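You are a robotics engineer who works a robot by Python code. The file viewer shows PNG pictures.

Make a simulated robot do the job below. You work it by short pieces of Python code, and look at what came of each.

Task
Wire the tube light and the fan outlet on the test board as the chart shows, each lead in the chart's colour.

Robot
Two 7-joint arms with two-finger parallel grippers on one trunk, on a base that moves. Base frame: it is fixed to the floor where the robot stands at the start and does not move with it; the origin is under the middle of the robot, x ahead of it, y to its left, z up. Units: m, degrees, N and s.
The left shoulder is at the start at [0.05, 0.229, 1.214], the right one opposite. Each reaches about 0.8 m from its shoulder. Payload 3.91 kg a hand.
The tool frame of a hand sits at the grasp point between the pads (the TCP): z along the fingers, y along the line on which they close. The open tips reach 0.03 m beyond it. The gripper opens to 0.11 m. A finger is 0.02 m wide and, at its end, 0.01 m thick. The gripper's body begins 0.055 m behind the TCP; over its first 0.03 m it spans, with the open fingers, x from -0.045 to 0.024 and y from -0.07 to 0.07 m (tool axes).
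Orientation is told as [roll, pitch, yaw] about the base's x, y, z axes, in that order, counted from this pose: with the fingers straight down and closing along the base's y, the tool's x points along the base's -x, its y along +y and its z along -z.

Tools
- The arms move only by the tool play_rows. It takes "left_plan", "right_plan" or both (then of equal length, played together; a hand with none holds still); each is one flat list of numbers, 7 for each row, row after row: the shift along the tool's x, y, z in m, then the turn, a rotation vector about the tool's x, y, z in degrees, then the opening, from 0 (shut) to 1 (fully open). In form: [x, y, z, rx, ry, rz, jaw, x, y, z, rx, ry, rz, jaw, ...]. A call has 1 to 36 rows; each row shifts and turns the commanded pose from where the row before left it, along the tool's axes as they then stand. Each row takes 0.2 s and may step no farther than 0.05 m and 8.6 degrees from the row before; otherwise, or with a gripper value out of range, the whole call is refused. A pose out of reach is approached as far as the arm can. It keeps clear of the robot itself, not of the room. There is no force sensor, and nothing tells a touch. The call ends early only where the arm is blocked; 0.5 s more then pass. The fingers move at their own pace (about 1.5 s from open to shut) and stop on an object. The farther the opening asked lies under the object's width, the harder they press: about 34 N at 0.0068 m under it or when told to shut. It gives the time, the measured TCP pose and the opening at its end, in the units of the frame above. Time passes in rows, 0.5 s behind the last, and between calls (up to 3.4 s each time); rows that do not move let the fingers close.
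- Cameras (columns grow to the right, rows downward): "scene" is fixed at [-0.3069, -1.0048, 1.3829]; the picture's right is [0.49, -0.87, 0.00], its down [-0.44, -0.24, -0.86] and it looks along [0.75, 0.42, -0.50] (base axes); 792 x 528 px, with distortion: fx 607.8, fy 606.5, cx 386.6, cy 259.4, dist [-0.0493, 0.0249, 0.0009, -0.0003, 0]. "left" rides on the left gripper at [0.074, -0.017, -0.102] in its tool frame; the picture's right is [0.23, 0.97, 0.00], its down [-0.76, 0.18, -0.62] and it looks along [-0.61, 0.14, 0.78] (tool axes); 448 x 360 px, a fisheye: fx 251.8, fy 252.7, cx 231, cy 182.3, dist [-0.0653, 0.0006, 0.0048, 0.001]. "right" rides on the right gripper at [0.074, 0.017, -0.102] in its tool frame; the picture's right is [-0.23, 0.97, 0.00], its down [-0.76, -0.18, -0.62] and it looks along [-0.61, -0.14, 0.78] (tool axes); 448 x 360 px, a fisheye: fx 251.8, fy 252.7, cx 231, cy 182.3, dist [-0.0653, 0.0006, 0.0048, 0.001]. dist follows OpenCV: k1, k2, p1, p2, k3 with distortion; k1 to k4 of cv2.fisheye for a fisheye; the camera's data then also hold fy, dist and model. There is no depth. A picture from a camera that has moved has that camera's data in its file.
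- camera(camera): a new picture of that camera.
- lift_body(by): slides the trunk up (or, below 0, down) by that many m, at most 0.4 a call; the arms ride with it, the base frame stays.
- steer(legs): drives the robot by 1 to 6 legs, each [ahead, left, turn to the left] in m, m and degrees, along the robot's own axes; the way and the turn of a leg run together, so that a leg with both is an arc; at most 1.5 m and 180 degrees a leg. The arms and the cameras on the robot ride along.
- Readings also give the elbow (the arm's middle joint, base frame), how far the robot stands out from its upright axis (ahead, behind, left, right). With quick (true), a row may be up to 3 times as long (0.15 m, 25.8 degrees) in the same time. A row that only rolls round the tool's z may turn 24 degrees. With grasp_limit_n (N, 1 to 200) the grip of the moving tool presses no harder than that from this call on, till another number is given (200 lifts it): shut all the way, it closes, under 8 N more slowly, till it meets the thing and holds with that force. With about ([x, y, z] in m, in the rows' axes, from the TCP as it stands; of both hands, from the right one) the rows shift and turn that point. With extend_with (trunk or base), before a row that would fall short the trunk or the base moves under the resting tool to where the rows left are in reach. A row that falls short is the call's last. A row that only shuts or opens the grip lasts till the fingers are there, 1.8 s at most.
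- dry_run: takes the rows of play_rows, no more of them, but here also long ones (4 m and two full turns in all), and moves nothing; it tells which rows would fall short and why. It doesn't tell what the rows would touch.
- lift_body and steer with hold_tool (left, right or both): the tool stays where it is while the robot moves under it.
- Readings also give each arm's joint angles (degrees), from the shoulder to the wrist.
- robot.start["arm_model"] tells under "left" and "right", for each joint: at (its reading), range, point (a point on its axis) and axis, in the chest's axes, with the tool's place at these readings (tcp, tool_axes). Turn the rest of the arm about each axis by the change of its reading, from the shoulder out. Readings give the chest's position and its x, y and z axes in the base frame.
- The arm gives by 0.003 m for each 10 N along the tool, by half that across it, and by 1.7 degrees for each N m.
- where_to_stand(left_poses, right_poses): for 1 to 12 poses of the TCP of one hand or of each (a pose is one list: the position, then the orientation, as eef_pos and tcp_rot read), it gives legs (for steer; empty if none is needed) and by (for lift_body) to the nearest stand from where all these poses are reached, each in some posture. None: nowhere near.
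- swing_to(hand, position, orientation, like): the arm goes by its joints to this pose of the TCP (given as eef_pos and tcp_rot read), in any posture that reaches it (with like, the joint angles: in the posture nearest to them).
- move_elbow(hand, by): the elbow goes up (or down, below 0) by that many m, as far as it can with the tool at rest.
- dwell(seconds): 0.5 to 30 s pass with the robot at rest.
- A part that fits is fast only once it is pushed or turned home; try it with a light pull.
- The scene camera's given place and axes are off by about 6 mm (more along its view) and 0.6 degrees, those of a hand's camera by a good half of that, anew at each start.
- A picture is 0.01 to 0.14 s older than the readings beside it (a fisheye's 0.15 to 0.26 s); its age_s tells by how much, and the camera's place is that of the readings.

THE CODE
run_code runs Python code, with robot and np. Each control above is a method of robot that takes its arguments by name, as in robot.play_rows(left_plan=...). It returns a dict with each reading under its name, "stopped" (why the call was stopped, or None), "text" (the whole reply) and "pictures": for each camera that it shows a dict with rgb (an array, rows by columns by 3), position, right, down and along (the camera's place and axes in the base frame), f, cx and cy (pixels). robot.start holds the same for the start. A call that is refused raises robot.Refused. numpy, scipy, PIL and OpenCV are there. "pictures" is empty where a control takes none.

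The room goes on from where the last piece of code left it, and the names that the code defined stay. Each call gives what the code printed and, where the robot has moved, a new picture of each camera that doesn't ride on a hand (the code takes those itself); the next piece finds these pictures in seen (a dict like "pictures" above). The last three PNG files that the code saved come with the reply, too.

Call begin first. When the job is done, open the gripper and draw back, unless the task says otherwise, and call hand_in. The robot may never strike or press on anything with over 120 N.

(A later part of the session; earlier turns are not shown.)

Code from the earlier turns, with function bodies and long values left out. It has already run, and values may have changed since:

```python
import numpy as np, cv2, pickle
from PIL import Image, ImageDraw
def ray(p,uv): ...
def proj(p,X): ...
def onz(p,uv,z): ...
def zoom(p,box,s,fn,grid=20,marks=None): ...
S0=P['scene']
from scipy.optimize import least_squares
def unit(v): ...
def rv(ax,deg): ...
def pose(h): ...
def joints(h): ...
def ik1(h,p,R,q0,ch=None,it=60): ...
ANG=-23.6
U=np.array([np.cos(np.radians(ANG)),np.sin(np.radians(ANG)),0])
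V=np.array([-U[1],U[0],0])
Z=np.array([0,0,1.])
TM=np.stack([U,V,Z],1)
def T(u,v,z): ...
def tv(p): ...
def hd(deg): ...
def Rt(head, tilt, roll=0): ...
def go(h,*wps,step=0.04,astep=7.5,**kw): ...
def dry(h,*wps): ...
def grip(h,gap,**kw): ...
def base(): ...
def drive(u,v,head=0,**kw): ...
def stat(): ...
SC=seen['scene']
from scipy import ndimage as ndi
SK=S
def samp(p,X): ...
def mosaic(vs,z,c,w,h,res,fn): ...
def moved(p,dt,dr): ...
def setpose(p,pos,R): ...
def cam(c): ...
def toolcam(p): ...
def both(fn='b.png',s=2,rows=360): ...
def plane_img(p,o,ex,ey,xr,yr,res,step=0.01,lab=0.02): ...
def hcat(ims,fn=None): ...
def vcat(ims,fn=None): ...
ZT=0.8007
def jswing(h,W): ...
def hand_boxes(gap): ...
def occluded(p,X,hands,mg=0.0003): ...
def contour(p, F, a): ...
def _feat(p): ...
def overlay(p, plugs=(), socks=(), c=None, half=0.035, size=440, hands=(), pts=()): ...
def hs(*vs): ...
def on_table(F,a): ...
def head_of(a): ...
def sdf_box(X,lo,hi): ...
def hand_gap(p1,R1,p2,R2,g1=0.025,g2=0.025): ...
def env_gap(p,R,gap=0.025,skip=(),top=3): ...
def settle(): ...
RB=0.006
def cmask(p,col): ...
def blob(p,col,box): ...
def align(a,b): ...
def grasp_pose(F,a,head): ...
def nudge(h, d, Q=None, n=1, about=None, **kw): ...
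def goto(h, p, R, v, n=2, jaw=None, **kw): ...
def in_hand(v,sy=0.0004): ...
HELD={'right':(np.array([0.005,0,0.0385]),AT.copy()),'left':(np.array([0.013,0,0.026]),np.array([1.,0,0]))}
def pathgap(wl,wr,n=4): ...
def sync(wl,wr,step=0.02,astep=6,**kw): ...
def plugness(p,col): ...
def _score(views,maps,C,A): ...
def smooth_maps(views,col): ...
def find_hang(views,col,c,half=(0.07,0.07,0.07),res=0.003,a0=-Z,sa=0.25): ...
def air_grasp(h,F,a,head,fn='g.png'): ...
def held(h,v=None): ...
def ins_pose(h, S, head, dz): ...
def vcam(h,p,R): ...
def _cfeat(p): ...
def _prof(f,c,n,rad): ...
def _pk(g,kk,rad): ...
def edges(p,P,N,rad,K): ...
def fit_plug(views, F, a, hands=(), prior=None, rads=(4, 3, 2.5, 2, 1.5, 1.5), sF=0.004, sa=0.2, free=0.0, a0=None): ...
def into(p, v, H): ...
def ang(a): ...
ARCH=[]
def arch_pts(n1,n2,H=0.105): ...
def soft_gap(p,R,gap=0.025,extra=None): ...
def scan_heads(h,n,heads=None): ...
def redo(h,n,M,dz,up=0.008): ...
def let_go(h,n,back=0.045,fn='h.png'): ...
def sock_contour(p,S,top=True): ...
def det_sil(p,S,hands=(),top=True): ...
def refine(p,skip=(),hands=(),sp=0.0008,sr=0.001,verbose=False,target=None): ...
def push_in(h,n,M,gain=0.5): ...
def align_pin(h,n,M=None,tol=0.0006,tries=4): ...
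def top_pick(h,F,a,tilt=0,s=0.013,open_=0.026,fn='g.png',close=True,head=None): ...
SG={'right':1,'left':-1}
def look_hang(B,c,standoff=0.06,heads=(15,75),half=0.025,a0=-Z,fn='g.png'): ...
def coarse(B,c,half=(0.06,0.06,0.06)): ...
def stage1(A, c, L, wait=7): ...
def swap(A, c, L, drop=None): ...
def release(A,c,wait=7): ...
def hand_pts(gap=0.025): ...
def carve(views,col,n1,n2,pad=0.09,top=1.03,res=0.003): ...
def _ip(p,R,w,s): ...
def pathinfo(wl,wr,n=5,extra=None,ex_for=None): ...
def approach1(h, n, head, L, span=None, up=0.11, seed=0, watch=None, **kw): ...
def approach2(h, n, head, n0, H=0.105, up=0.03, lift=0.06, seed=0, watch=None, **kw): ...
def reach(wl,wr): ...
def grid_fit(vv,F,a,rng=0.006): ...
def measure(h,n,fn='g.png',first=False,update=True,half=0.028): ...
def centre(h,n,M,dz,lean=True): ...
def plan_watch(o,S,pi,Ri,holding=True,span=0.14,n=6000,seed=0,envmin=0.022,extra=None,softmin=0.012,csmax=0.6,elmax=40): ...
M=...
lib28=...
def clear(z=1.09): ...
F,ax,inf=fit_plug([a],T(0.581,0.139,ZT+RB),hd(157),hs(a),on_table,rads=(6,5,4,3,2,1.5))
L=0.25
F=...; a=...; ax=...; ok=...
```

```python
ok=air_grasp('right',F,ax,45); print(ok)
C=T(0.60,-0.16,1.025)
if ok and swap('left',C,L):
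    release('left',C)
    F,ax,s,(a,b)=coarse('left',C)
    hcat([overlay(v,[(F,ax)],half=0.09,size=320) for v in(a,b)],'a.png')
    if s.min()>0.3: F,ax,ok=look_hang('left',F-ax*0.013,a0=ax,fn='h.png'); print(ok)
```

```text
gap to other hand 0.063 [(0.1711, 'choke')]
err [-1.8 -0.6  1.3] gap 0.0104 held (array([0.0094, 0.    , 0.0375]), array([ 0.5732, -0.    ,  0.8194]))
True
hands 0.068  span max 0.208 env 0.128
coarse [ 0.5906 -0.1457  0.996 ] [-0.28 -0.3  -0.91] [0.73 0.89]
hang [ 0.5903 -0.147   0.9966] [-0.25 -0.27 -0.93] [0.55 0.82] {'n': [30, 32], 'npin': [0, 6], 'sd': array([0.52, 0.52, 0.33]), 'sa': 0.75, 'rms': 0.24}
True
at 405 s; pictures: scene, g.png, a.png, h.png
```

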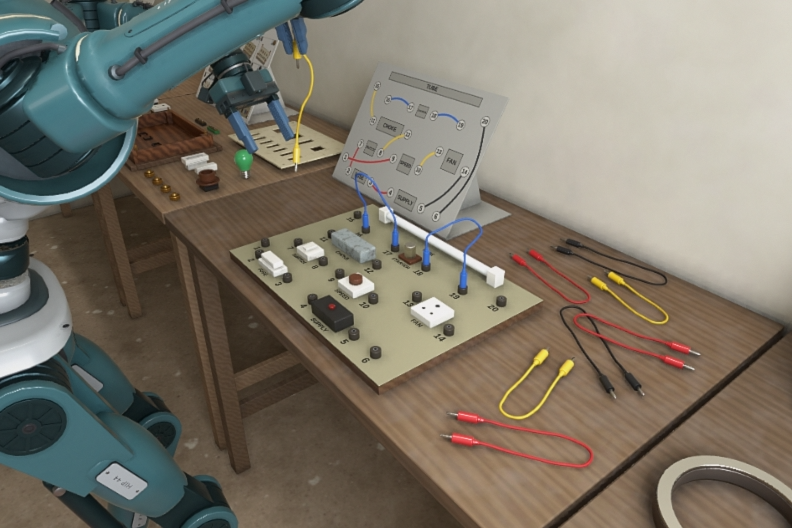

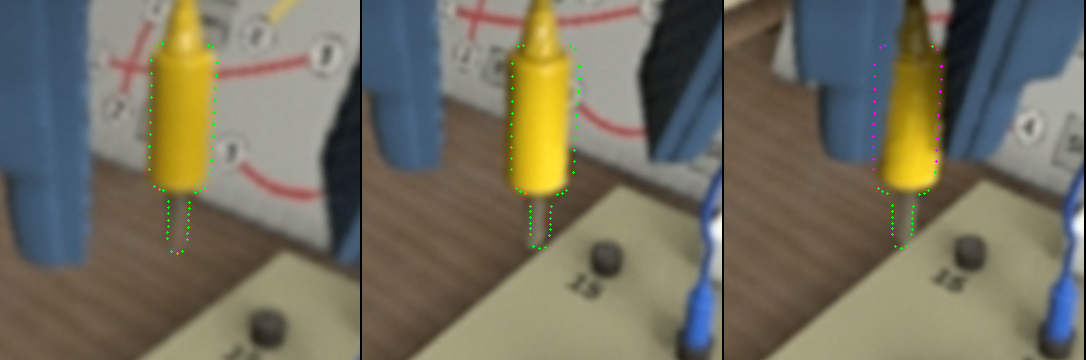

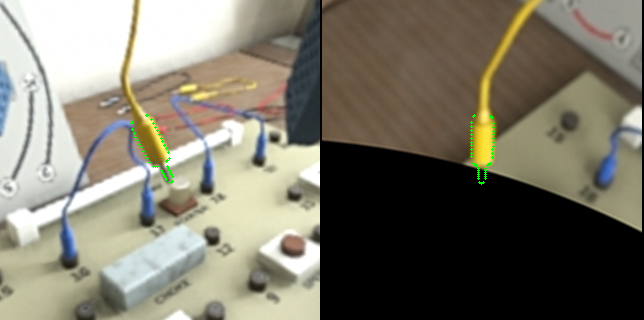

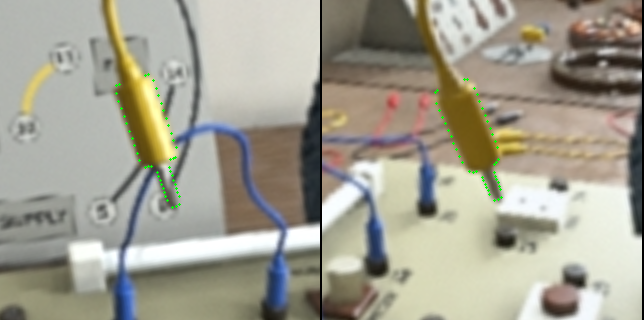

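```python
ok=air_grasp('left',F,ax,-45); print(ok)
scan_heads('left',15,[30,45,60,75,90]); scan_heads('right',11,[-15,0,15,30,45])
```

```text
gap to other hand 0.076 [(0.1534, 'switch')]
err [-1.3  0.2 -0.3] gap 0.0105 held (array([ 0.0086, -0.    ,  0.0373]), array([ 0.5711, -0.    ,  0.8209]))
True
-30 [(0.0282, 'tube'), (0.0355, 16)] soft 0.038 ik True 39.0
-45 [(0.0299, 'tube'), (0.0356, 'table')] soft 0.046 ik True 43.0
-60 [(0.03, 'tube'), (0.0356, 'table')] soft 0.048 ik True 48.0
-75 [(0.0263, 'tube'), (0.0281, 'chart')] soft 0.051 ik True 44.0
-90 [(0.0113, 'chart'), (0.0209, 'tube')] soft 0.057 ik True 29.0
-15 [(0.0034, 'choke'), (0.0299, 'switch')] soft 0.060 ik True 19.0
0 [(0.0029, 'choke'), (0.0353, 'switch')] soft 0.056 ik True 24.0
15 [(0.0024, 'choke'), (0.0362, 'table')] soft 0.051 ik True 26.0
30 [(0.0033, 'choke'), (0.0356, 'switch')] soft 0.048 ik True 28.0
45 [(0.0057, 'choke'), (0.031, 'switch')] soft 0.046 ik True 28.0
at 411 s; pictures: scene, g.png
```

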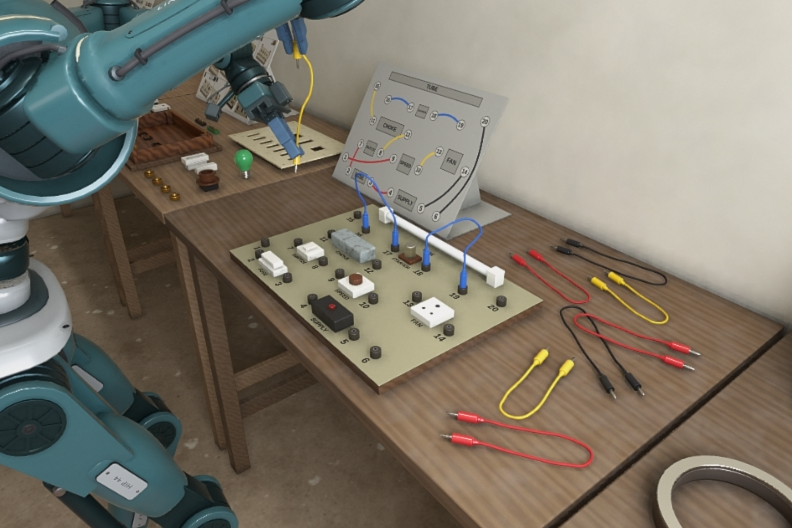

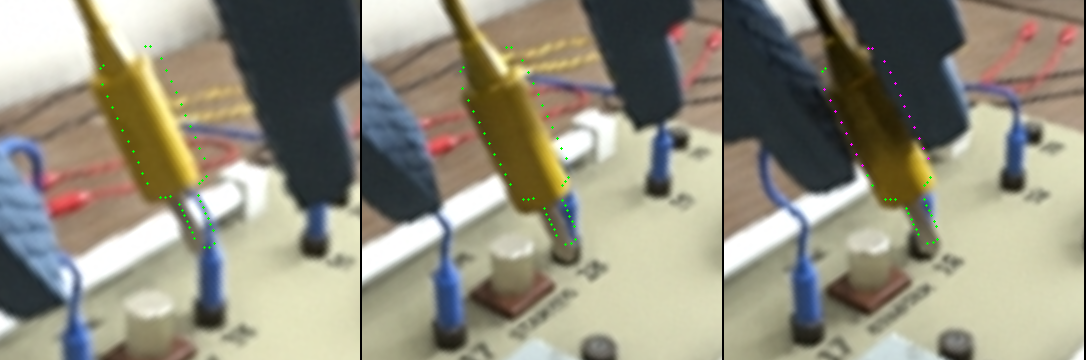

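```python
if approach1('left',15,-60,L): M=align_pin('left',15)
```

```text
watch [ 0.694 -0.197  0.906] head -3 tilt 53 D 0.217 el 22 cos 0.20
{'hands': np.float64(0.026), 'span': np.float64(0.183), 'env': np.float64(0.022), 'softL': np.float64(0.049), 'softR': np.float64(0.006)}
tip [-0.26 -0.81 11.93] lean [ 0.1 -0.7] n [11, 8] [4, 0] 0.31 sock [0.01, 0.08] [0.0] held [10.4 -0.2 38.1] 34.7
tip [0.04 0.43 6.76] lean [-0.7  0.8] n [17, 13] [10, 4] 0.22 sock [0.16, 0.18] [0.02] held [10.2 -0.3 37.9] 36.4
tip [ 0.75 -0.21  3.46] lean [-0.9  1.1] n [19, 15] [12, 6] 0.21 sock [0.07] [0.01] held [10.1 -0.3 37.9] 36.7
tip [ 0.1  -0.28  3.44] lean [-1.   1.4] n [19, 17] [12, 8] 0.2 sock [0.1] [0.01] held [10.1 -0.3 38.1] 37.0
tip [-0.84  0.65  4.36] lean [-0.9  1.4] n [19, 17] [12, 8] 0.19 sock [0.1] [0.03] held [10.  -0.3 38.1] 37.0
tip [ 0.4  -0.37  3.54] lean [-1.1  1.5] n [19, 15] [12, 6] 0.2 sock [0.08, 0.07] [0.01] held [10.1 -0.3 38.1] 37.2
at 423 s; pictures: scene, a.png
```

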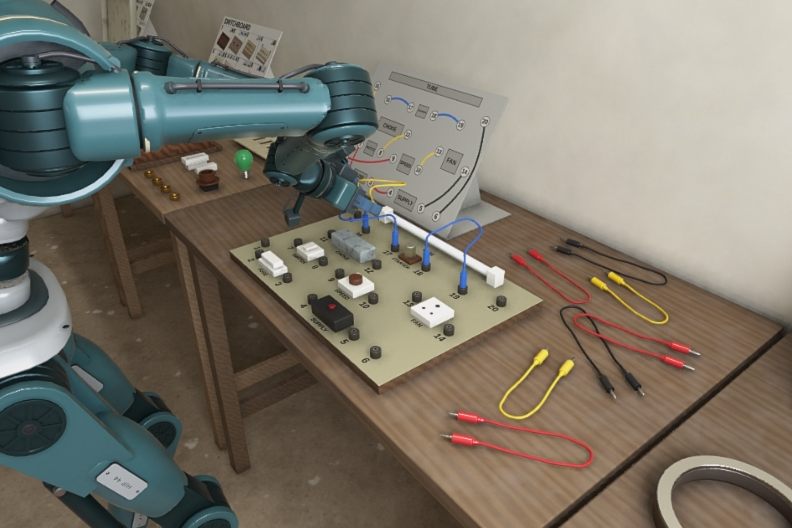

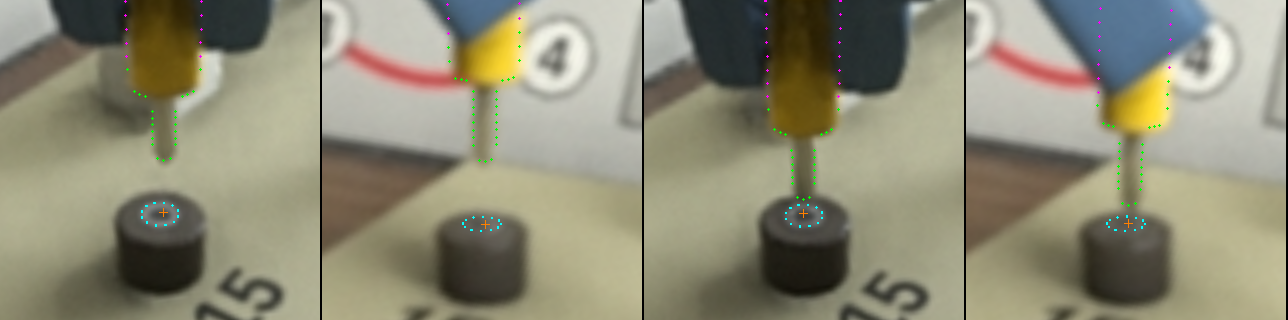

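```python
ok=push_in('left',15,M); print(ok)
if ok:
    let_go('left',15); a,b=both(rows=260)
```

```text
tip [-0.15  0.25 -5.18] lean [-1.1  1.9] n [9, 16] [2, 8] 0.22 sock [0.11] [0.04] held [ 9.9 -0.4 38. ] 37.4
tip [ -0.29   0.38 -16.11] lean [-1.   1.5] n [7, 7] [0, 0] 0.17 sock [0.06] [0.04] held [10.3 -0.4 38.2] 37.3
tip [ -0.14   0.31 -16.28] lean [-0.7  1.4] n [9, 8] [0, 0] 0.19 sock [0.08] [0.06] held [10.4 -0.4 38.3] 37.3
lag mm 7.0
tip [ -0.2    0.26 -16.32] lean [-1.1  1.5] n [7, 8] [0, 0] 0.16 sock [0.08] [0.15] held [10.3 -0.4 38.3] 37.3
True
seated 15 [ 0.3 -0.6 -0.8] [-0.5 -0.1] [30, 29]
at 434 s; pictures: scene, g.png, h.png, b.png
```

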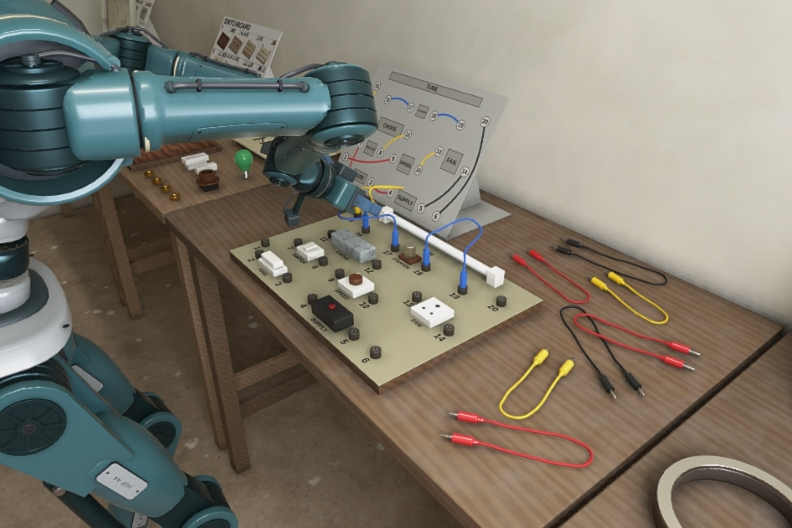

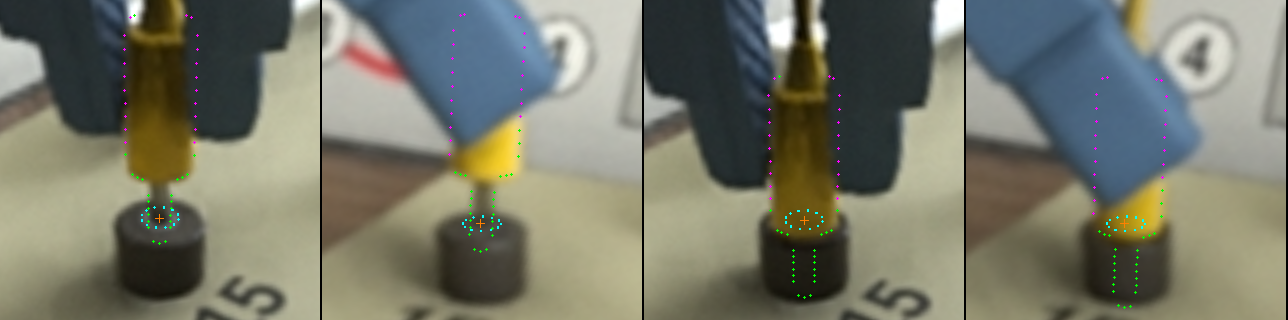

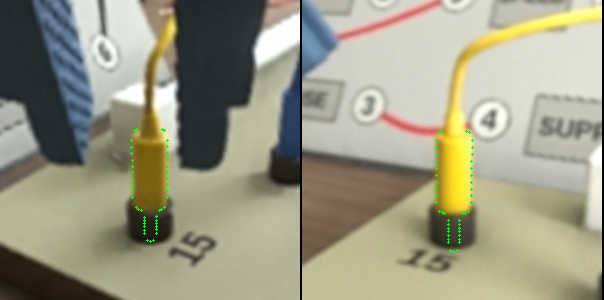

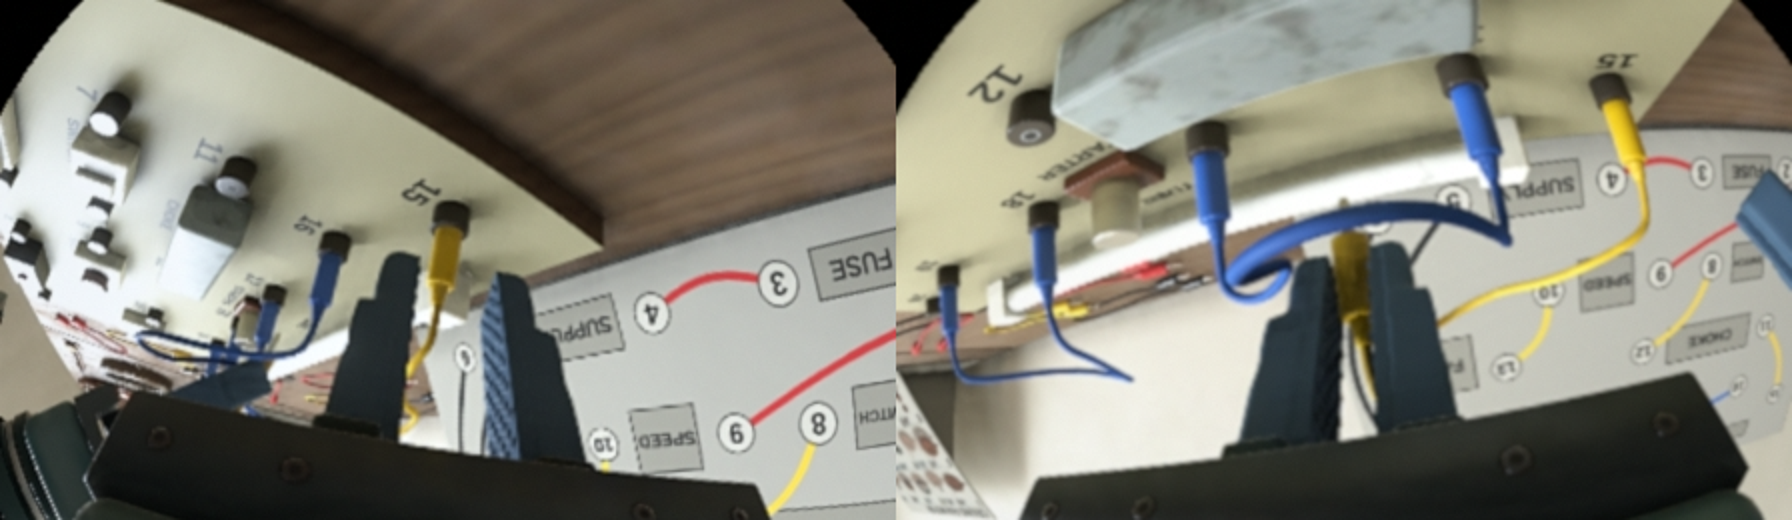

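```python
p,R=pose('right'); pl,Rl=pose('left')
sync([(pl+V*0.03-U*0.02+Z*0.03,Rl)],[(p+Z*0.07+V*0.01,R)],step=0.015); settle()
a,b=both(rows=260); sc=cam('scene')
```

```text
at 436 s; pictures: scene, b.png
```

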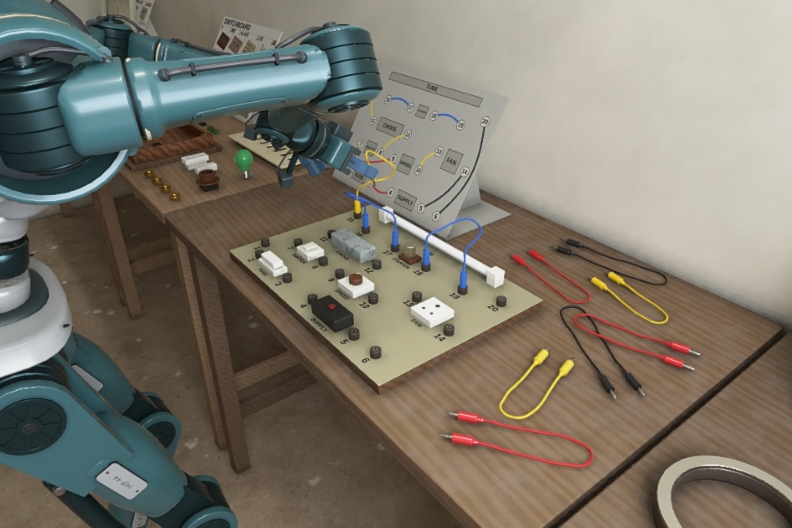

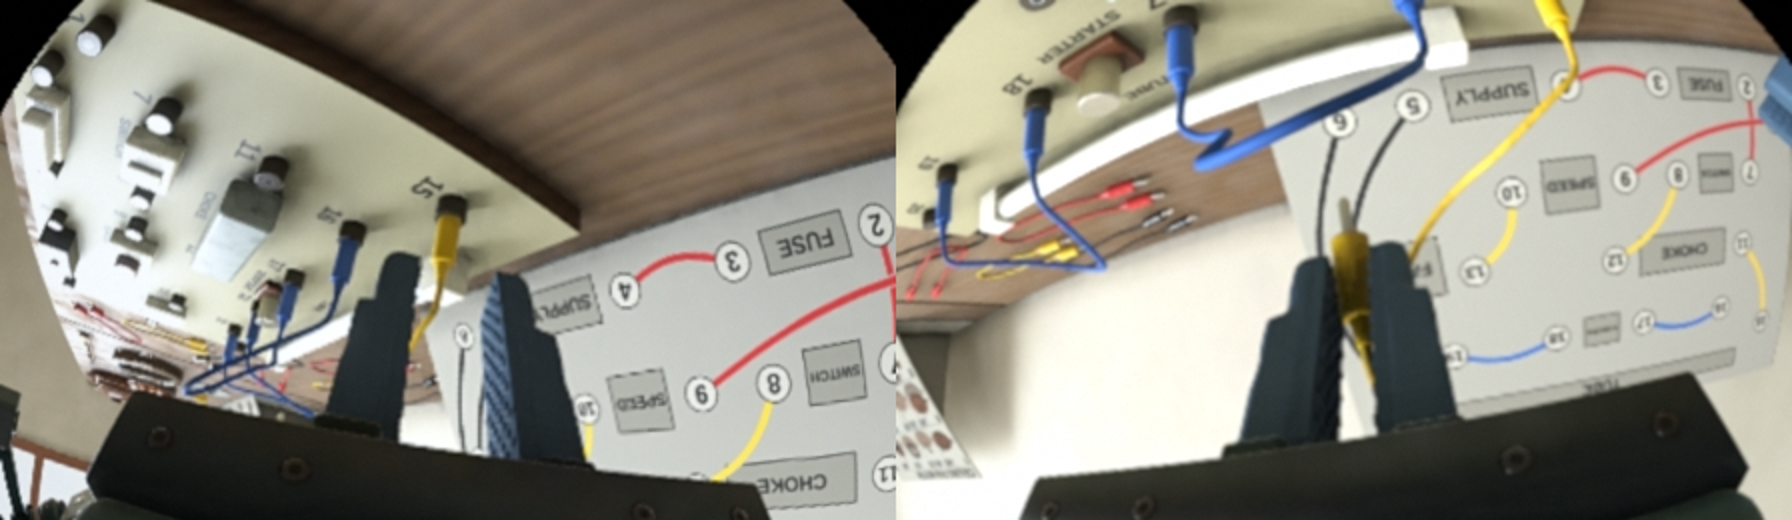

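```python
man={1:(180,283),2:(155,328),3:(268,423),4:(369,508),5:(534,643),6:(621,716),7:(312,283),8:(412,356),9:(478,406),10:(612,503),12:(626,369),13:(787,496),14:(915,627),15:(549,172),16:(583,230),17:(699,301),18:(823,377),19:(970,467),20:(1125,514)}
X=np.array([SK[n] for n in man]); uv=np.array([[220+x/4-.5,170+y/4-.5] for x,y in man.values()])
def f(x): return np.r_[(proj(moved(S0,x[:3],x[3:]),X)-uv).ravel()/0.4,x[:3]/0.008,x[3:]/0.012]
s=least_squares(f,np.zeros(6),x_scale=1e-2); SCM=s.x; print(SCM,(s.fun[:-6]*.4).std())
lib29=r'''
def scam(): return moved(cam('scene'),SCM[:3],SCM[3:])
def carve(views,col,n1,n2,pad=0.10,top=1.03,res=0.003,need=3):
    A,B=tv(SK[n1]),tv(SK[n2]); lo=np.minimum(A,B)-pad; hi=np.maximum(A,B)+pad; lo[2]=0.84; hi[2]=top; hi[0]=min(hi[0],0.85)
    G=np.stack(np.meshgrid(*[np.arange(l,h,res) for l,h in zip(lo,hi)],indexing='ij'),-1).reshape(-1,3)@TM.T; vote=np.zeros(len(G)); veto=np.zeros(len(G))
    for p in views:
        m=ndi.maximum_filter(plugness(p,col),3); uv=proj(p,G); H,W=m.shape
        vis=(uv[:,0]>2)&(uv[:,0]<W-3)&(uv[:,1]>2)&(uv[:,1]<H-3)&(((G-p['position'])@p['along'])>0.02)
        if 'hand' in p: vis&=(np.hypot(uv[:,0]-231,uv[:,1]-182)<240)&~occluded(p,G,hs(p),0.003)
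        s=ndi.map_coordinates(m,[uv[:,1],uv[:,0]],order=1)>0.15; vote+=s&vis; veto+=~s&vis
    X=G[(vote>=need)&(veto<=(len(views)>3))]
    if len(X): t=tv(X); print('arch',n1,n2,len(X),'u',t[:,0].min().round(3),t[:,0].max().round(3),'v',t[:,1].min().round(3),t[:,1].max().round(3),'top',t[t[:,2].argmax()].round(3))
    return X[::max(1,len(X)//150)]
'''
open('lib.py','a').write('\nSCM=np.array(%s)\n'%SCM.tolist()+lib29); exec(lib29)
sc=scam(); X=carve([a,b,sc],'blue',16,17,pad=0.11)
t=tv(X); print(t[t[:,2]>0.885][::4].round(3))
```

```text
[ 0.0009  0.0045 -0.0048  0.0051 -0.0119  0.0034] 0.15821843955617118
arch 16 17 272 u 0.679 0.736 v -0.346 -0.16 top [ 0.679 -0.163  0.918]
[[ 0.679 -0.163  0.918]
 [ 0.682 -0.163  0.918]
 [ 0.685 -0.16   0.915]
 [ 0.688 -0.226  0.897]
 [ 0.688 -0.163  0.912]
 [ 0.691 -0.163  0.912]
 [ 0.694 -0.166  0.909]
 [ 0.7   -0.184  0.912]]
at 436 s; pictures: none, as the robot has not moved
```

```python
def poly(pts,n=8):
    P=np.array([T(*p) for p in pts]); return np.concatenate([np.linspace(a,b,n) for a,b in zip(P[:-1],P[1:])])
ARCH[:]=[poly([(0.729,-0.154,0.865),(0.725,-0.155,0.895),(0.68,-0.165,0.918),(0.655,-0.20,0.92),(0.69,-0.225,0.90),(0.73,-0.248,0.885)]),arch_pts(18,19)]
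pi,Ri=ins_pose('right',SK[11],15,0.013); ex=arch_pts(15,11)
pw,Rw=plan_watch('left',SK[11],pi,Ri,False,extra=ex)
wr=[(T(0.62,-0.13,0.975),Rt(5,45)),(pi-U*0.04+Z*0.025,Ri),(pi+Z*0.01,Ri),(pi,Ri)]
pl,Rl=pose('left')
wl=[(pl+V*0.03,Rl,0.03/0.11),(pw+V*0.03+Z*0.02,Rw),(pw,Rw),(pw,Rw)]
g=pathinfo(wl,wr,4,ex,'left'); print(g)
if g['hands']>0.02 and reach(wl,wr):
    sync(wl,wr); settle(); M=align_pin('right',11)
```

```text
watch [ 0.722 -0.013  0.878] head -36 tilt 48 D 0.197 el 18 cos 0.16
{'hands': np.float64(0.033), 'span': np.float64(0.18), 'env': np.float64(0.022), 'softL': np.float64(0.048), 'softR': np.float64(0.018)}
tip [ 0.53 -1.27 11.48] lean [-0.9  0.1] n [16, 21] [10, 12] 0.27 sock [0.06] [0.11] held [ 7.8 -0.5 37.1] 35.8
tip [0.49 0.53 5.64] lean [-1.6  0.1] n [18, 25] [12, 16] 0.19 sock [0.13] [0.08] held [ 7.8 -0.5 37.2] 36.5
tip [ 0.56 -0.72  4.97] lean [-0.2 -0. ] n [18, 25] [12, 16] 0.16 sock [0.05, 0.01] [0.11] held [ 7.7 -0.6 37.4] 36.6
tip [-0.31  0.36  4.76] lean [-0.2  0.1] n [16, 25] [10, 16] 0.17 sock [0.1, 0.08] [0.13] held [ 7.8 -0.5 37.3] 36.6
at 444 s; pictures: scene, a.png
```

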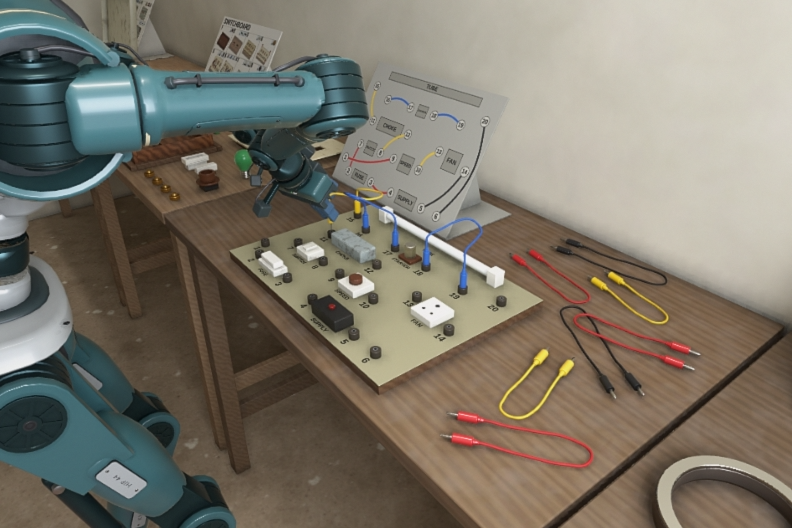

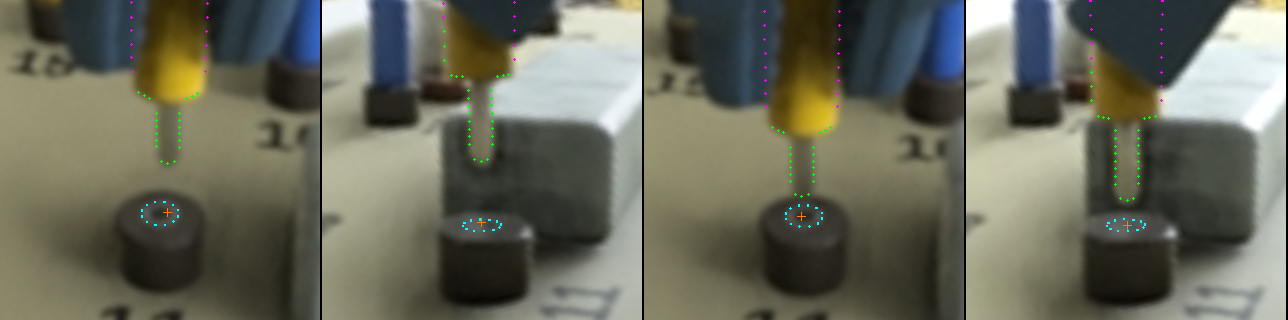

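```python
lib30=r'''
def let_go(h,n,back=0.045,fn='h.png',gap=0.0185):
    grip(h,gap); p,R=pose(h); fw=unit(R[:,2]*[1,1,0])
    go(h,(p-R[:,2]*0.035,R,None,4),(p-R[:,2]*back-fw*0.025,R,0.03/0.11,2)); settle()
    a,b=both(None); H=hs(a,b); a=refine(a,hands=H);b=refine(b,hands=H)
    F,ax,inf=fit_plug([a,b],SK[n],-Z,H,rads=(3,2,1.5)); print('seated',n,(tv(F-SK[n])*1000).round(1),np.degrees(tv(ax)[:2]).round(1),inf['n'])
    hcat([overlay(x,[(F,ax)],c=SK[n]+Z*0.02,half=0.05,hands=H,size=260) for x in(a,b)],fn)
def finish(h,n,M):
    ok=push_in(h,n,M)
    if ok:
        g=np.array(Image.open('g.png')); let_go(h,n); hcat([g[:,644:],Image.open('h.png')],'g.png'); import os; os.remove('h.png')
    print('done' if ok else 'FAILED',n); return ok
'''
open('lib.py','a').write(lib30); exec(lib30)
if finish('right',11,M):
    clear(); a,b=both(rows=240)
```

```text
tip [-0.34 -0.09 -4.88] lean [ 0.1 -0.3] n [10, 19] [4, 10] 0.3 sock [0.1] [0.11] held [ 8.  -0.6 37.7] 36.5
tip [ -0.11  -0.07 -16.03] lean [ 0.1 -0.3] n [6, 7] [0, 0] 0.12 sock [0.25] [0.15] held [ 7.9 -0.7 37.7] 36.8
tip [ -0.26  -0.14 -16.02] lean [ 0.  -0.3] n [6, 7] [0, 0] 0.1 sock [0.12] [0.14] held [ 8.  -0.6 37.5] 36.8
lag mm 7.4
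tip [ -0.3   -0.17 -16.13] lean [-0.5 -0.3] n [6, 7] [0, 0] 0.12 sock None [0.13] held [ 7.9 -0.7 37.5] 36.7
seated 11 [-0.4 -0.5 -0.5] [-1.1 -0.2] [30, 20]
done 11
at 459 s; pictures: scene, g.png, b.png
```

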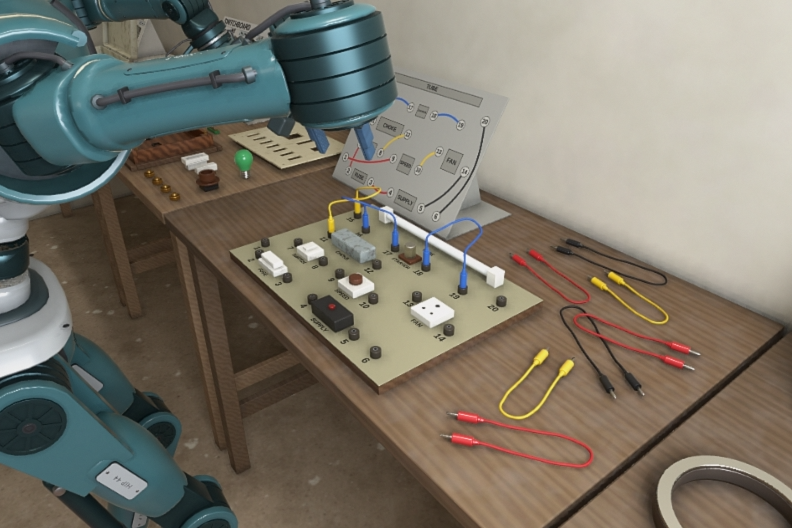

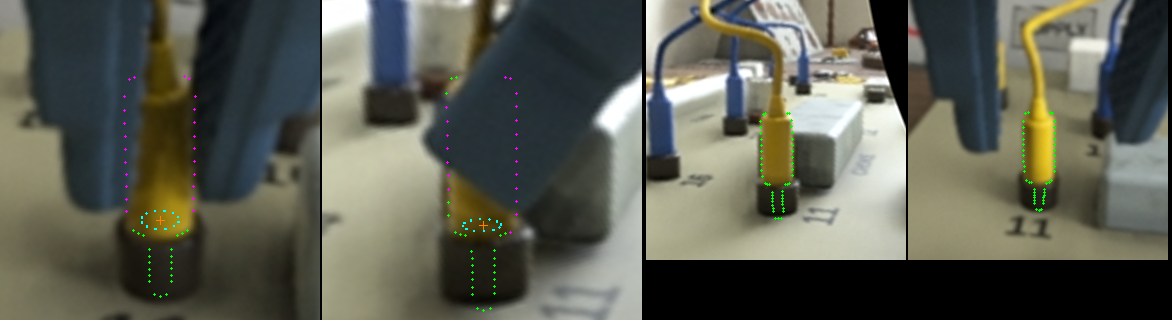

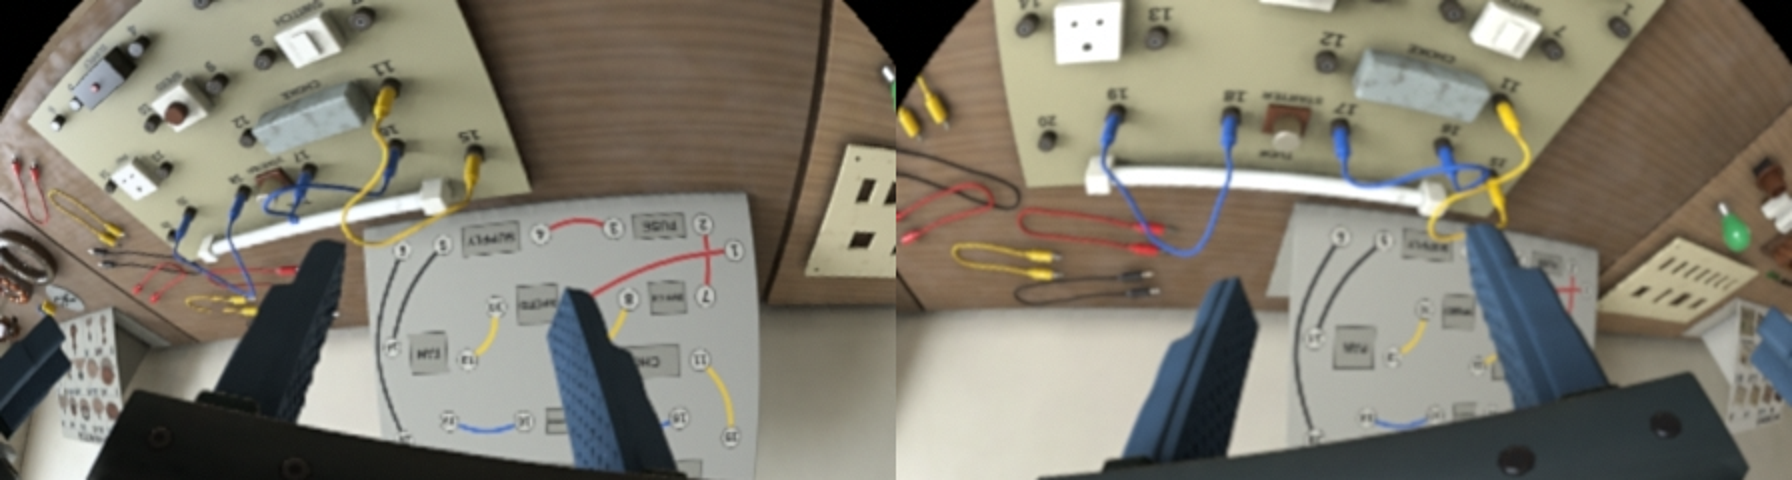

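```python
ARCH[:]=[poly([(0.729,-0.154,0.865),(0.725,-0.155,0.895),(0.68,-0.165,0.918),(0.655,-0.20,0.92),(0.69,-0.225,0.90),(0.73,-0.248,0.885)]),arch_pts(18,19),
 poly([(0.664,-0.129,0.865),(0.67,-0.125,0.90),(0.70,-0.19,0.935),(0.74,-0.17,0.935),(0.754,-0.09,0.89)])]
def try_stand(h,p,R,u,v,yaw,dz=0):
    ch=(T(u,v,1.215+dz),rv(Z,ANG+yaw)); q,e,el=ik1(h,p,R,joints(h),ch); return e<1e-3,q.round(0)
for name,p,R in(('Y2',T(0.955,-0.55,0.832),Rt(80,0)),('K1',T(1.0,-0.43,0.832),Rt(100,0)),('R1',T(0.904,-0.405,0.832),Rt(80,0)),('R2',T(0.865,-0.73,0.832),Rt(100,0))):
    for u,yaw,dz in((0.27,0,0),(0.27,0,-0.1),(0.25,20,0),(0.24,35,0),(0.24,35,-0.1),(0.22,55,-0.1)):
        v=tv(p)[1]+0.229*np.cos(np.radians(yaw))-0.05*np.sin(np.radians(yaw))-0.03
        print(name,u,round(v,2),yaw,dz,*try_stand('right',p,R,u,v,yaw,dz))
drive(0.20,-0.40,30); stat()
go('right',(T(0.50,-0.52,1.08),Rt(15,-25),0.9),step=0.04); settle(); b=cam('right'); zoom(b,(0,0,448,260),2,'g.png')
```

```text
Y2 0.27 -0.35 0 0 False [  72.   -1. -111.    3.  113.  -69.  -76.]
Y2 0.27 -0.35 0 -0.1 False [  82.   -1. -112.    3.  114.  -79.  -76.]
Y2 0.25 -0.38 20 0 True [  72.   20. -110.    8.  114.  -70.  -73.]
Y2 0.24 -0.42 35 0 True [  80.   51. -119.   46.  112.  -59.  -54.]
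Y2 0.24 -0.42 35 -0.1 True [  94.   58. -117.   59.  105.  -70.  -48.]
Y2 0.22 -0.49 55 -0.1 True [ 102.   83. -123.   68.   99.  -71.  -42.]
K1 0.27 -0.23 0 0 False [  73.    0. -110.    4.  114.  -67.  -96.]
K1 0.27 -0.23 0 -0.1 False [  82.    0. -113.    5.  116.  -75.  -96.]
K1 0.25 -0.26 20 0 False [  77.   29. -118.   28.  119.  -61.  -85.]
K1 0.24 -0.3 35 0 False [  70.   32. -112.    5.  122.  -69.  -95.]
K1 0.24 -0.3 35 -0.1 True [  87.   47. -114.   33.  111.  -74.  -81.]
K1 0.22 -0.37 55 -0.1 True [  95.   73. -122.   49.  110.  -71.  -73.]
R1 0.27 -0.21 0 0 False [  73.    1. -110.    8.  107.  -70.  -73.]
R1 0.27 -0.21 0 -0.1 True [  87.   14. -110.   36.  106.  -75.  -59.]
R1 0.25 -0.24 20 0 True [  81.   40. -117.   53.  105.  -60.  -49.]
R1 0.24 -0.28 35 0 True [  85.   60. -123.   68.  103.  -55.  -40.]
R1 0.24 -0.28 35 -0.1 True [  98.   67. -119.   77.   98.  -70.  -37.]
R1 0.22 -0.34 55 -0.1 True [ 105.   92. -121.   85.   91.  -74.  -32.]
R2 0.27 -0.53 0 0 True [  79.   17. -114.   45.  102.  -64.  -73.]
R2 0.27 -0.53 0 -0.1 True [  90.   23. -112.   58.  102.  -72.  -68.]
R2 0.25 -0.56 20 0 True [  84.   46. -120.   68.   99.  -57.  -59.]
R2 0.24 -0.6 35 0 True [  88.   65. -124.   80.   96.  -54.  -51.]
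R2 0.24 -0.6 35 -0.1 True [ 100.   72. -119.   89.   93.  -70.  -50.]
R2 0.22 -0.67 55 -0.1 True [ 105.   97. -120.   96.   87.  -75.  -46.]
left uvz [ 0.5094 -0.0464  1.089 ] z [ 0.5  -0.01 -0.86] x [-0.86  0.02 -0.5 ] gap 0.0665 q [ 95.  55. -87. 126.  76. -71.  43.] elb [0.18 0.14 1.23]
right uvz [ 0.6555 -0.3081  1.0884] z [ 0.26  0.43 -0.86] x [-0.44 -0.74 -0.5 ] gap 0.0661 q [ 111.   56. -105.  127.   79.  -62.   46.] elb [ 0.64 -0.69  1.28]
base [ 0.1983 -0.3945 30.    ] chest z 1.2135 out [0.484, 0.295, 0.531, 0.537] t 462.7
at 466 s; pictures: scene, g.png
```

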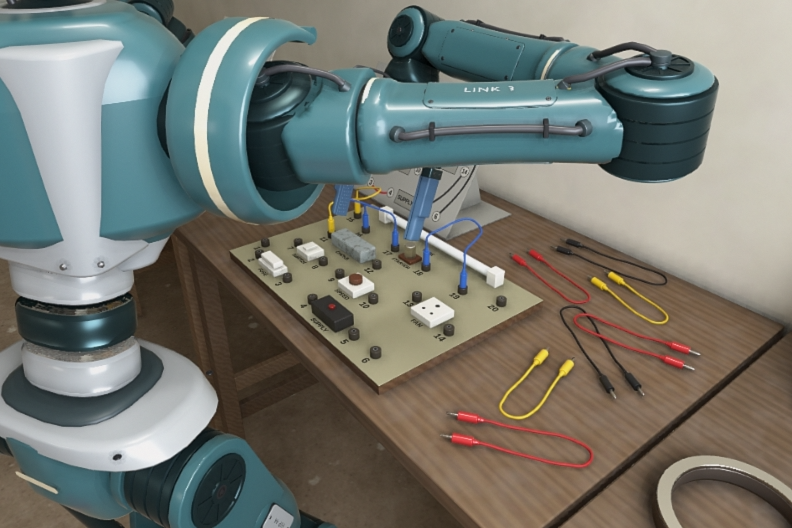

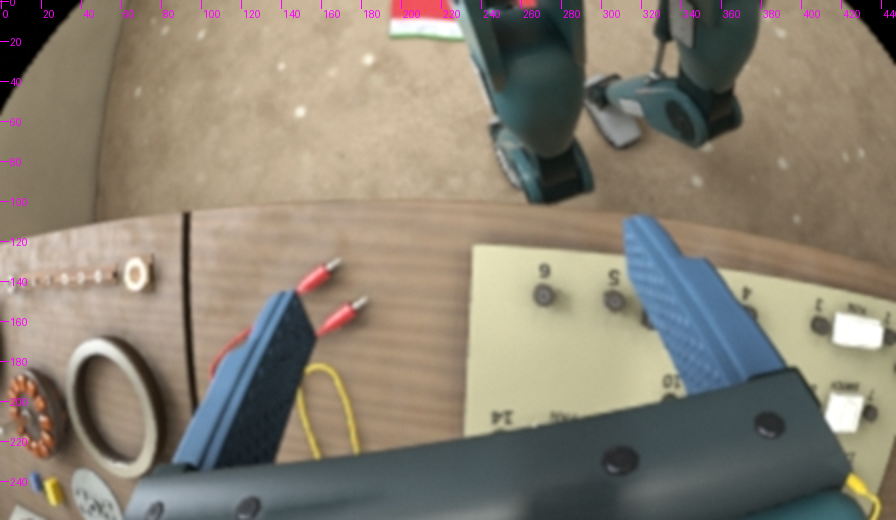

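```python
for uv in[(265,100),(275,74),(265,30),(262,2),(270,104)]:
    print(uv,[tv(onz(b,uv,z)).round(3) for z in(0.4,0.5,0.6,0.7,0.8)])
sc=scam()
for uv in [(216,400),(252,468),(270,480),(300,515)]:
    d=ray(sc,uv); o=tv(sc['position']); d=tv(d); print(uv,[(o+d*(v-o[1])/d[1]).round(3) for v in(-0.55,-0.48,-0.42)])
zoom(SC,(150,200,480,528),3,'g.png')
```

```text
(265, 100) [array([ 0.414, -0.479,  0.4  ]), array([ 0.422, -0.482,  0.5  ]), array([ 0.429, -0.486,  0.6  ]), array([ 0.437, -0.489,  0.7  ]), array([ 0.444, -0.493,  0.8  ])]
(275, 74) [array([ 0.325, -0.451,  0.4  ]), array([ 0.344, -0.458,  0.5  ]), array([ 0.362, -0.465,  0.6  ]), array([ 0.381, -0.472,  0.7  ]), array([ 0.4  , -0.479,  0.8  ])]
(265, 30) [array([ 0.168, -0.488,  0.4  ]), array([ 0.206, -0.49 ,  0.5  ]), array([ 0.245, -0.493,  0.6  ]), array([ 0.283, -0.495,  0.7  ]), array([ 0.321, -0.497,  0.8  ])]
(262, 2) [array([ 0.052, -0.5  ,  0.4  ]), array([ 0.104, -0.501,  0.5  ]), array([ 0.157, -0.502,  0.6  ]), array([ 0.21 , -0.503,  0.7  ]), array([ 0.262, -0.504,  0.8  ])]
(270, 104) [array([ 0.426, -0.462,  0.4  ]), array([ 0.432, -0.468,  0.5  ]), array([ 0.438, -0.473,  0.6  ]), array([ 0.444, -0.479,  0.7  ]), array([ 0.45 , -0.484,  0.8  ])]
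(216, 400) [array([ 0.259, -0.55 ,  0.93 ]), array([ 0.279, -0.48 ,  0.866]), array([ 0.296, -0.42 ,  0.812])]
(252, 468) [array([ 0.285, -0.55 ,  0.806]), array([ 0.308, -0.48 ,  0.725]), array([ 0.328, -0.42 ,  0.656])]
(270, 480) [array([ 0.304, -0.55 ,  0.771]), array([ 0.331, -0.48 ,  0.685]), array([ 0.353, -0.42 ,  0.612])]
(300, 515) [array([ 0.338, -0.55 ,  0.677]), array([ 0.369, -0.48 ,  0.578]), array([ 0.396, -0.42 ,  0.493])]
at 466 s; pictures: g.png
```

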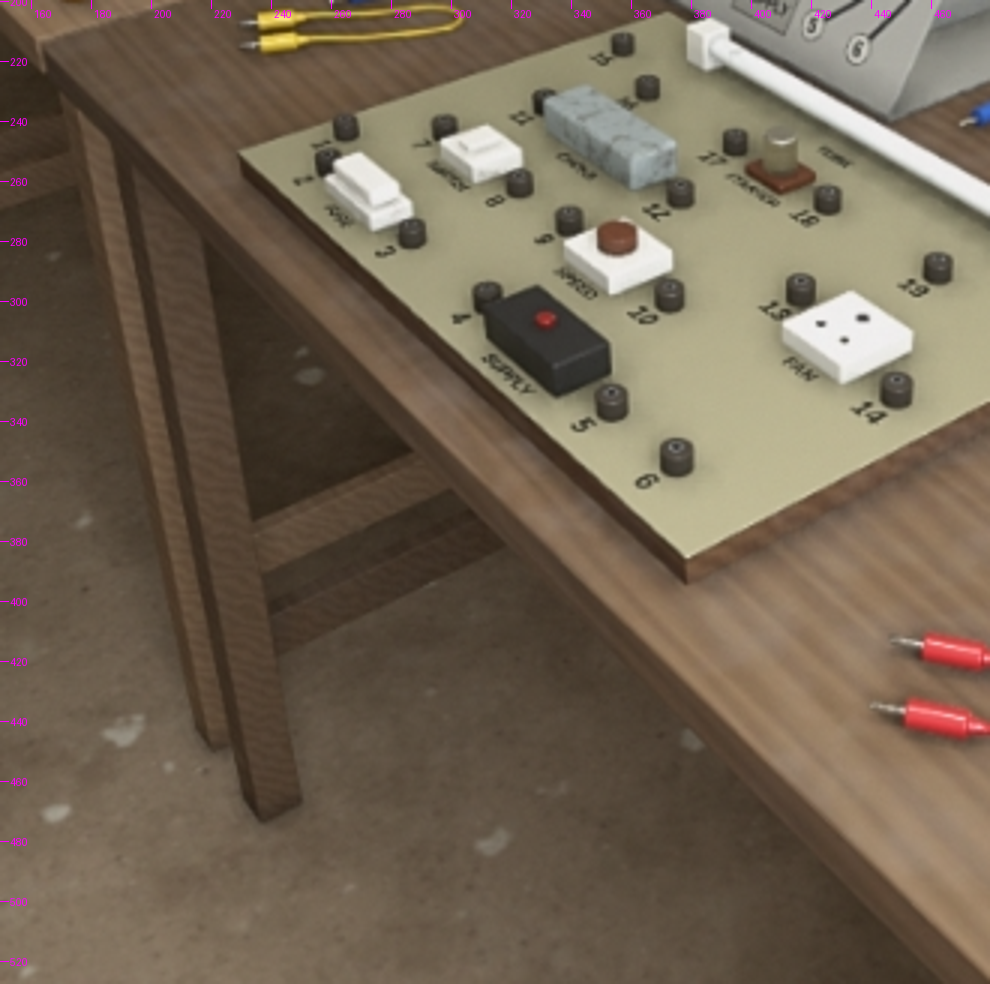

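```python
go('right',(T(0.62,-0.55,1.10),Rt(50,20),0.5),step=0.04)
drive(0.265,-0.40,30)
print(dry('right',(T(0.95,-0.55,0.93),Rt(78,0)),(T(0.955,-0.55,0.832),Rt(78,0))))
go('right',(T(0.94,-0.57,0.95),Rt(78,0),0.6),step=0.03); settle(); b=cam('right'); stat()
F,ax,inf=fit_plug([b],T(0.957,-0.535,ZT+RB),hd(76),hs(b),on_table,rads=(7,6,5,4,3,2,1.5)); print(tv(F),head_of(ax),inf)
hcat([plane_img(b,T(0,0,ZT+RB),-V,U,(0.36,0.78),(0.80,1.10),0.0006,0.02,0.04),overlay(b,[(F,ax)],size=400)],'g.png');
```

```text
STOPPED: stopped in leg 1: the robot was blocked (the scanner: something stands in the base's way); the commanded pose is now the measured one
every row is in reach
left uvz [ 0.5558 -0.0498  1.0909] z [ 0.5  -0.   -0.87] x [-0.87  0.02 -0.5 ] gap 0.0665 q [ 94.  55. -88. 126.  75. -71.  43.] elb [0.22 0.13 1.24]
right uvz [ 0.9365 -0.571   0.9501] z [ 0.01  0.   -1.  ] x [-0.21 -0.98 -0.  ] gap 0.0657 q [  97.   58. -119.   63.  104.  -71.  -46.] elb [ 0.69 -0.71  1.23]
base [ 0.2439 -0.4004 29.8   ] chest z 1.2226 out [0.571, 0.295, 0.53, 0.56] t 474.5
[ 0.9569 -0.533   0.8067] 77.54536866154639 {'n': [44], 'npin': [14], 'sd': array([0.17, 0.22, 0.44]), 'sa': 1.15, 'rms': 0.2}
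at 474 s; pictures: scene, g.png
```

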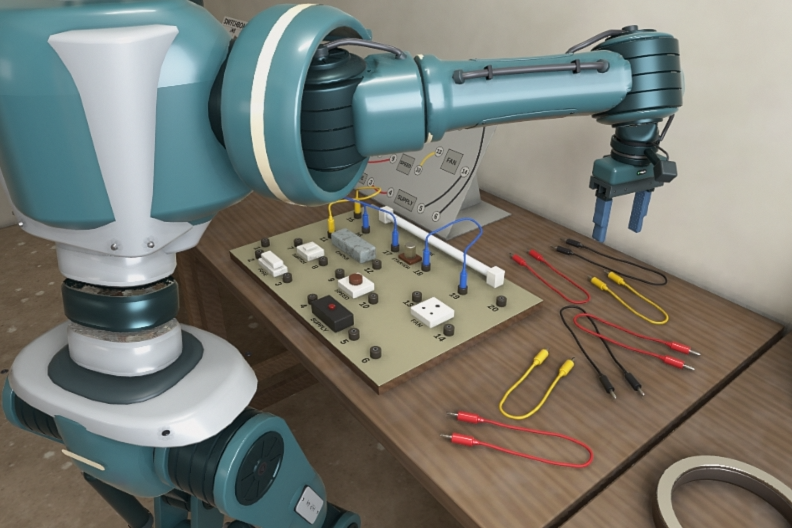

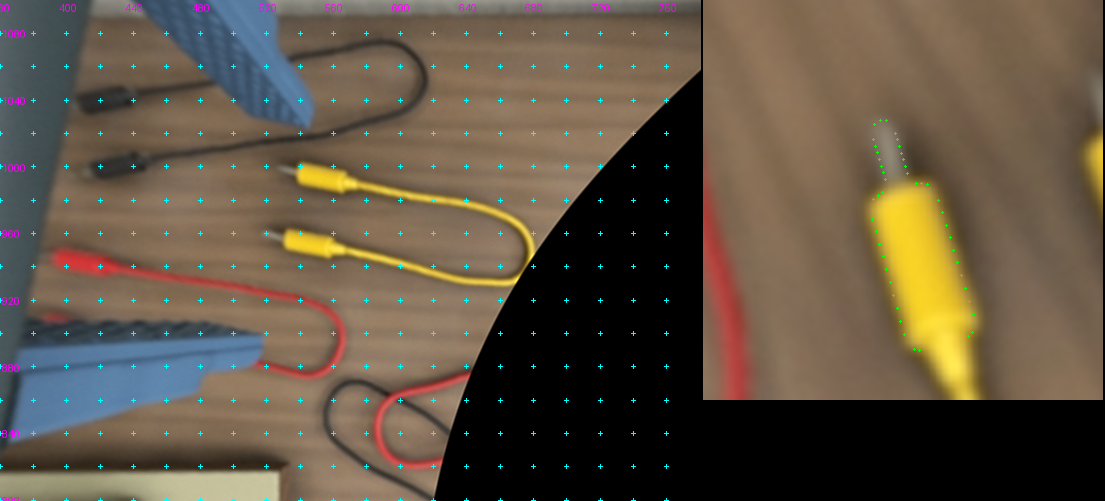

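```python
p,R=pose('right')
go('right',(p,Rt(-10,0)),(T(0.95,-0.55,0.93),Rt(-102,0)),astep=8); stat()
ok=top_pick('right',F,ax,tilt=0); print(ok,HELD['right'])
```

```text
left uvz [ 0.5559 -0.0497  1.0908] z [ 0.5  -0.   -0.87] x [-0.87  0.02 -0.5 ] gap 0.0665 q [ 93.  55. -88. 126.  74. -71.  43.] elb [0.22 0.13 1.23]
right uvz [ 0.954  -0.5477  0.9324] z [-0.01  0.   -1.  ] x [0.2  0.98 0.  ] gap 0.0657 q [  92.   51. -119.   54.  108.  -69.  130.] elb [ 0.7  -0.67  1.22]
base [ 0.2439 -0.4003 29.8   ] chest z 1.2257 out [0.627, 0.295, 0.53, 0.539] t 479.4
plug [ 0.9576 -0.5345  0.8066] 77.9 [45] 0.24
err [-2.9  0.5 -0.9] gap 0.0106
True (array([0.0131, 0.    , 0.0246]), array([ 0.9998, -0.    , -0.0205]))
at 485 s; pictures: scene, g.png
```

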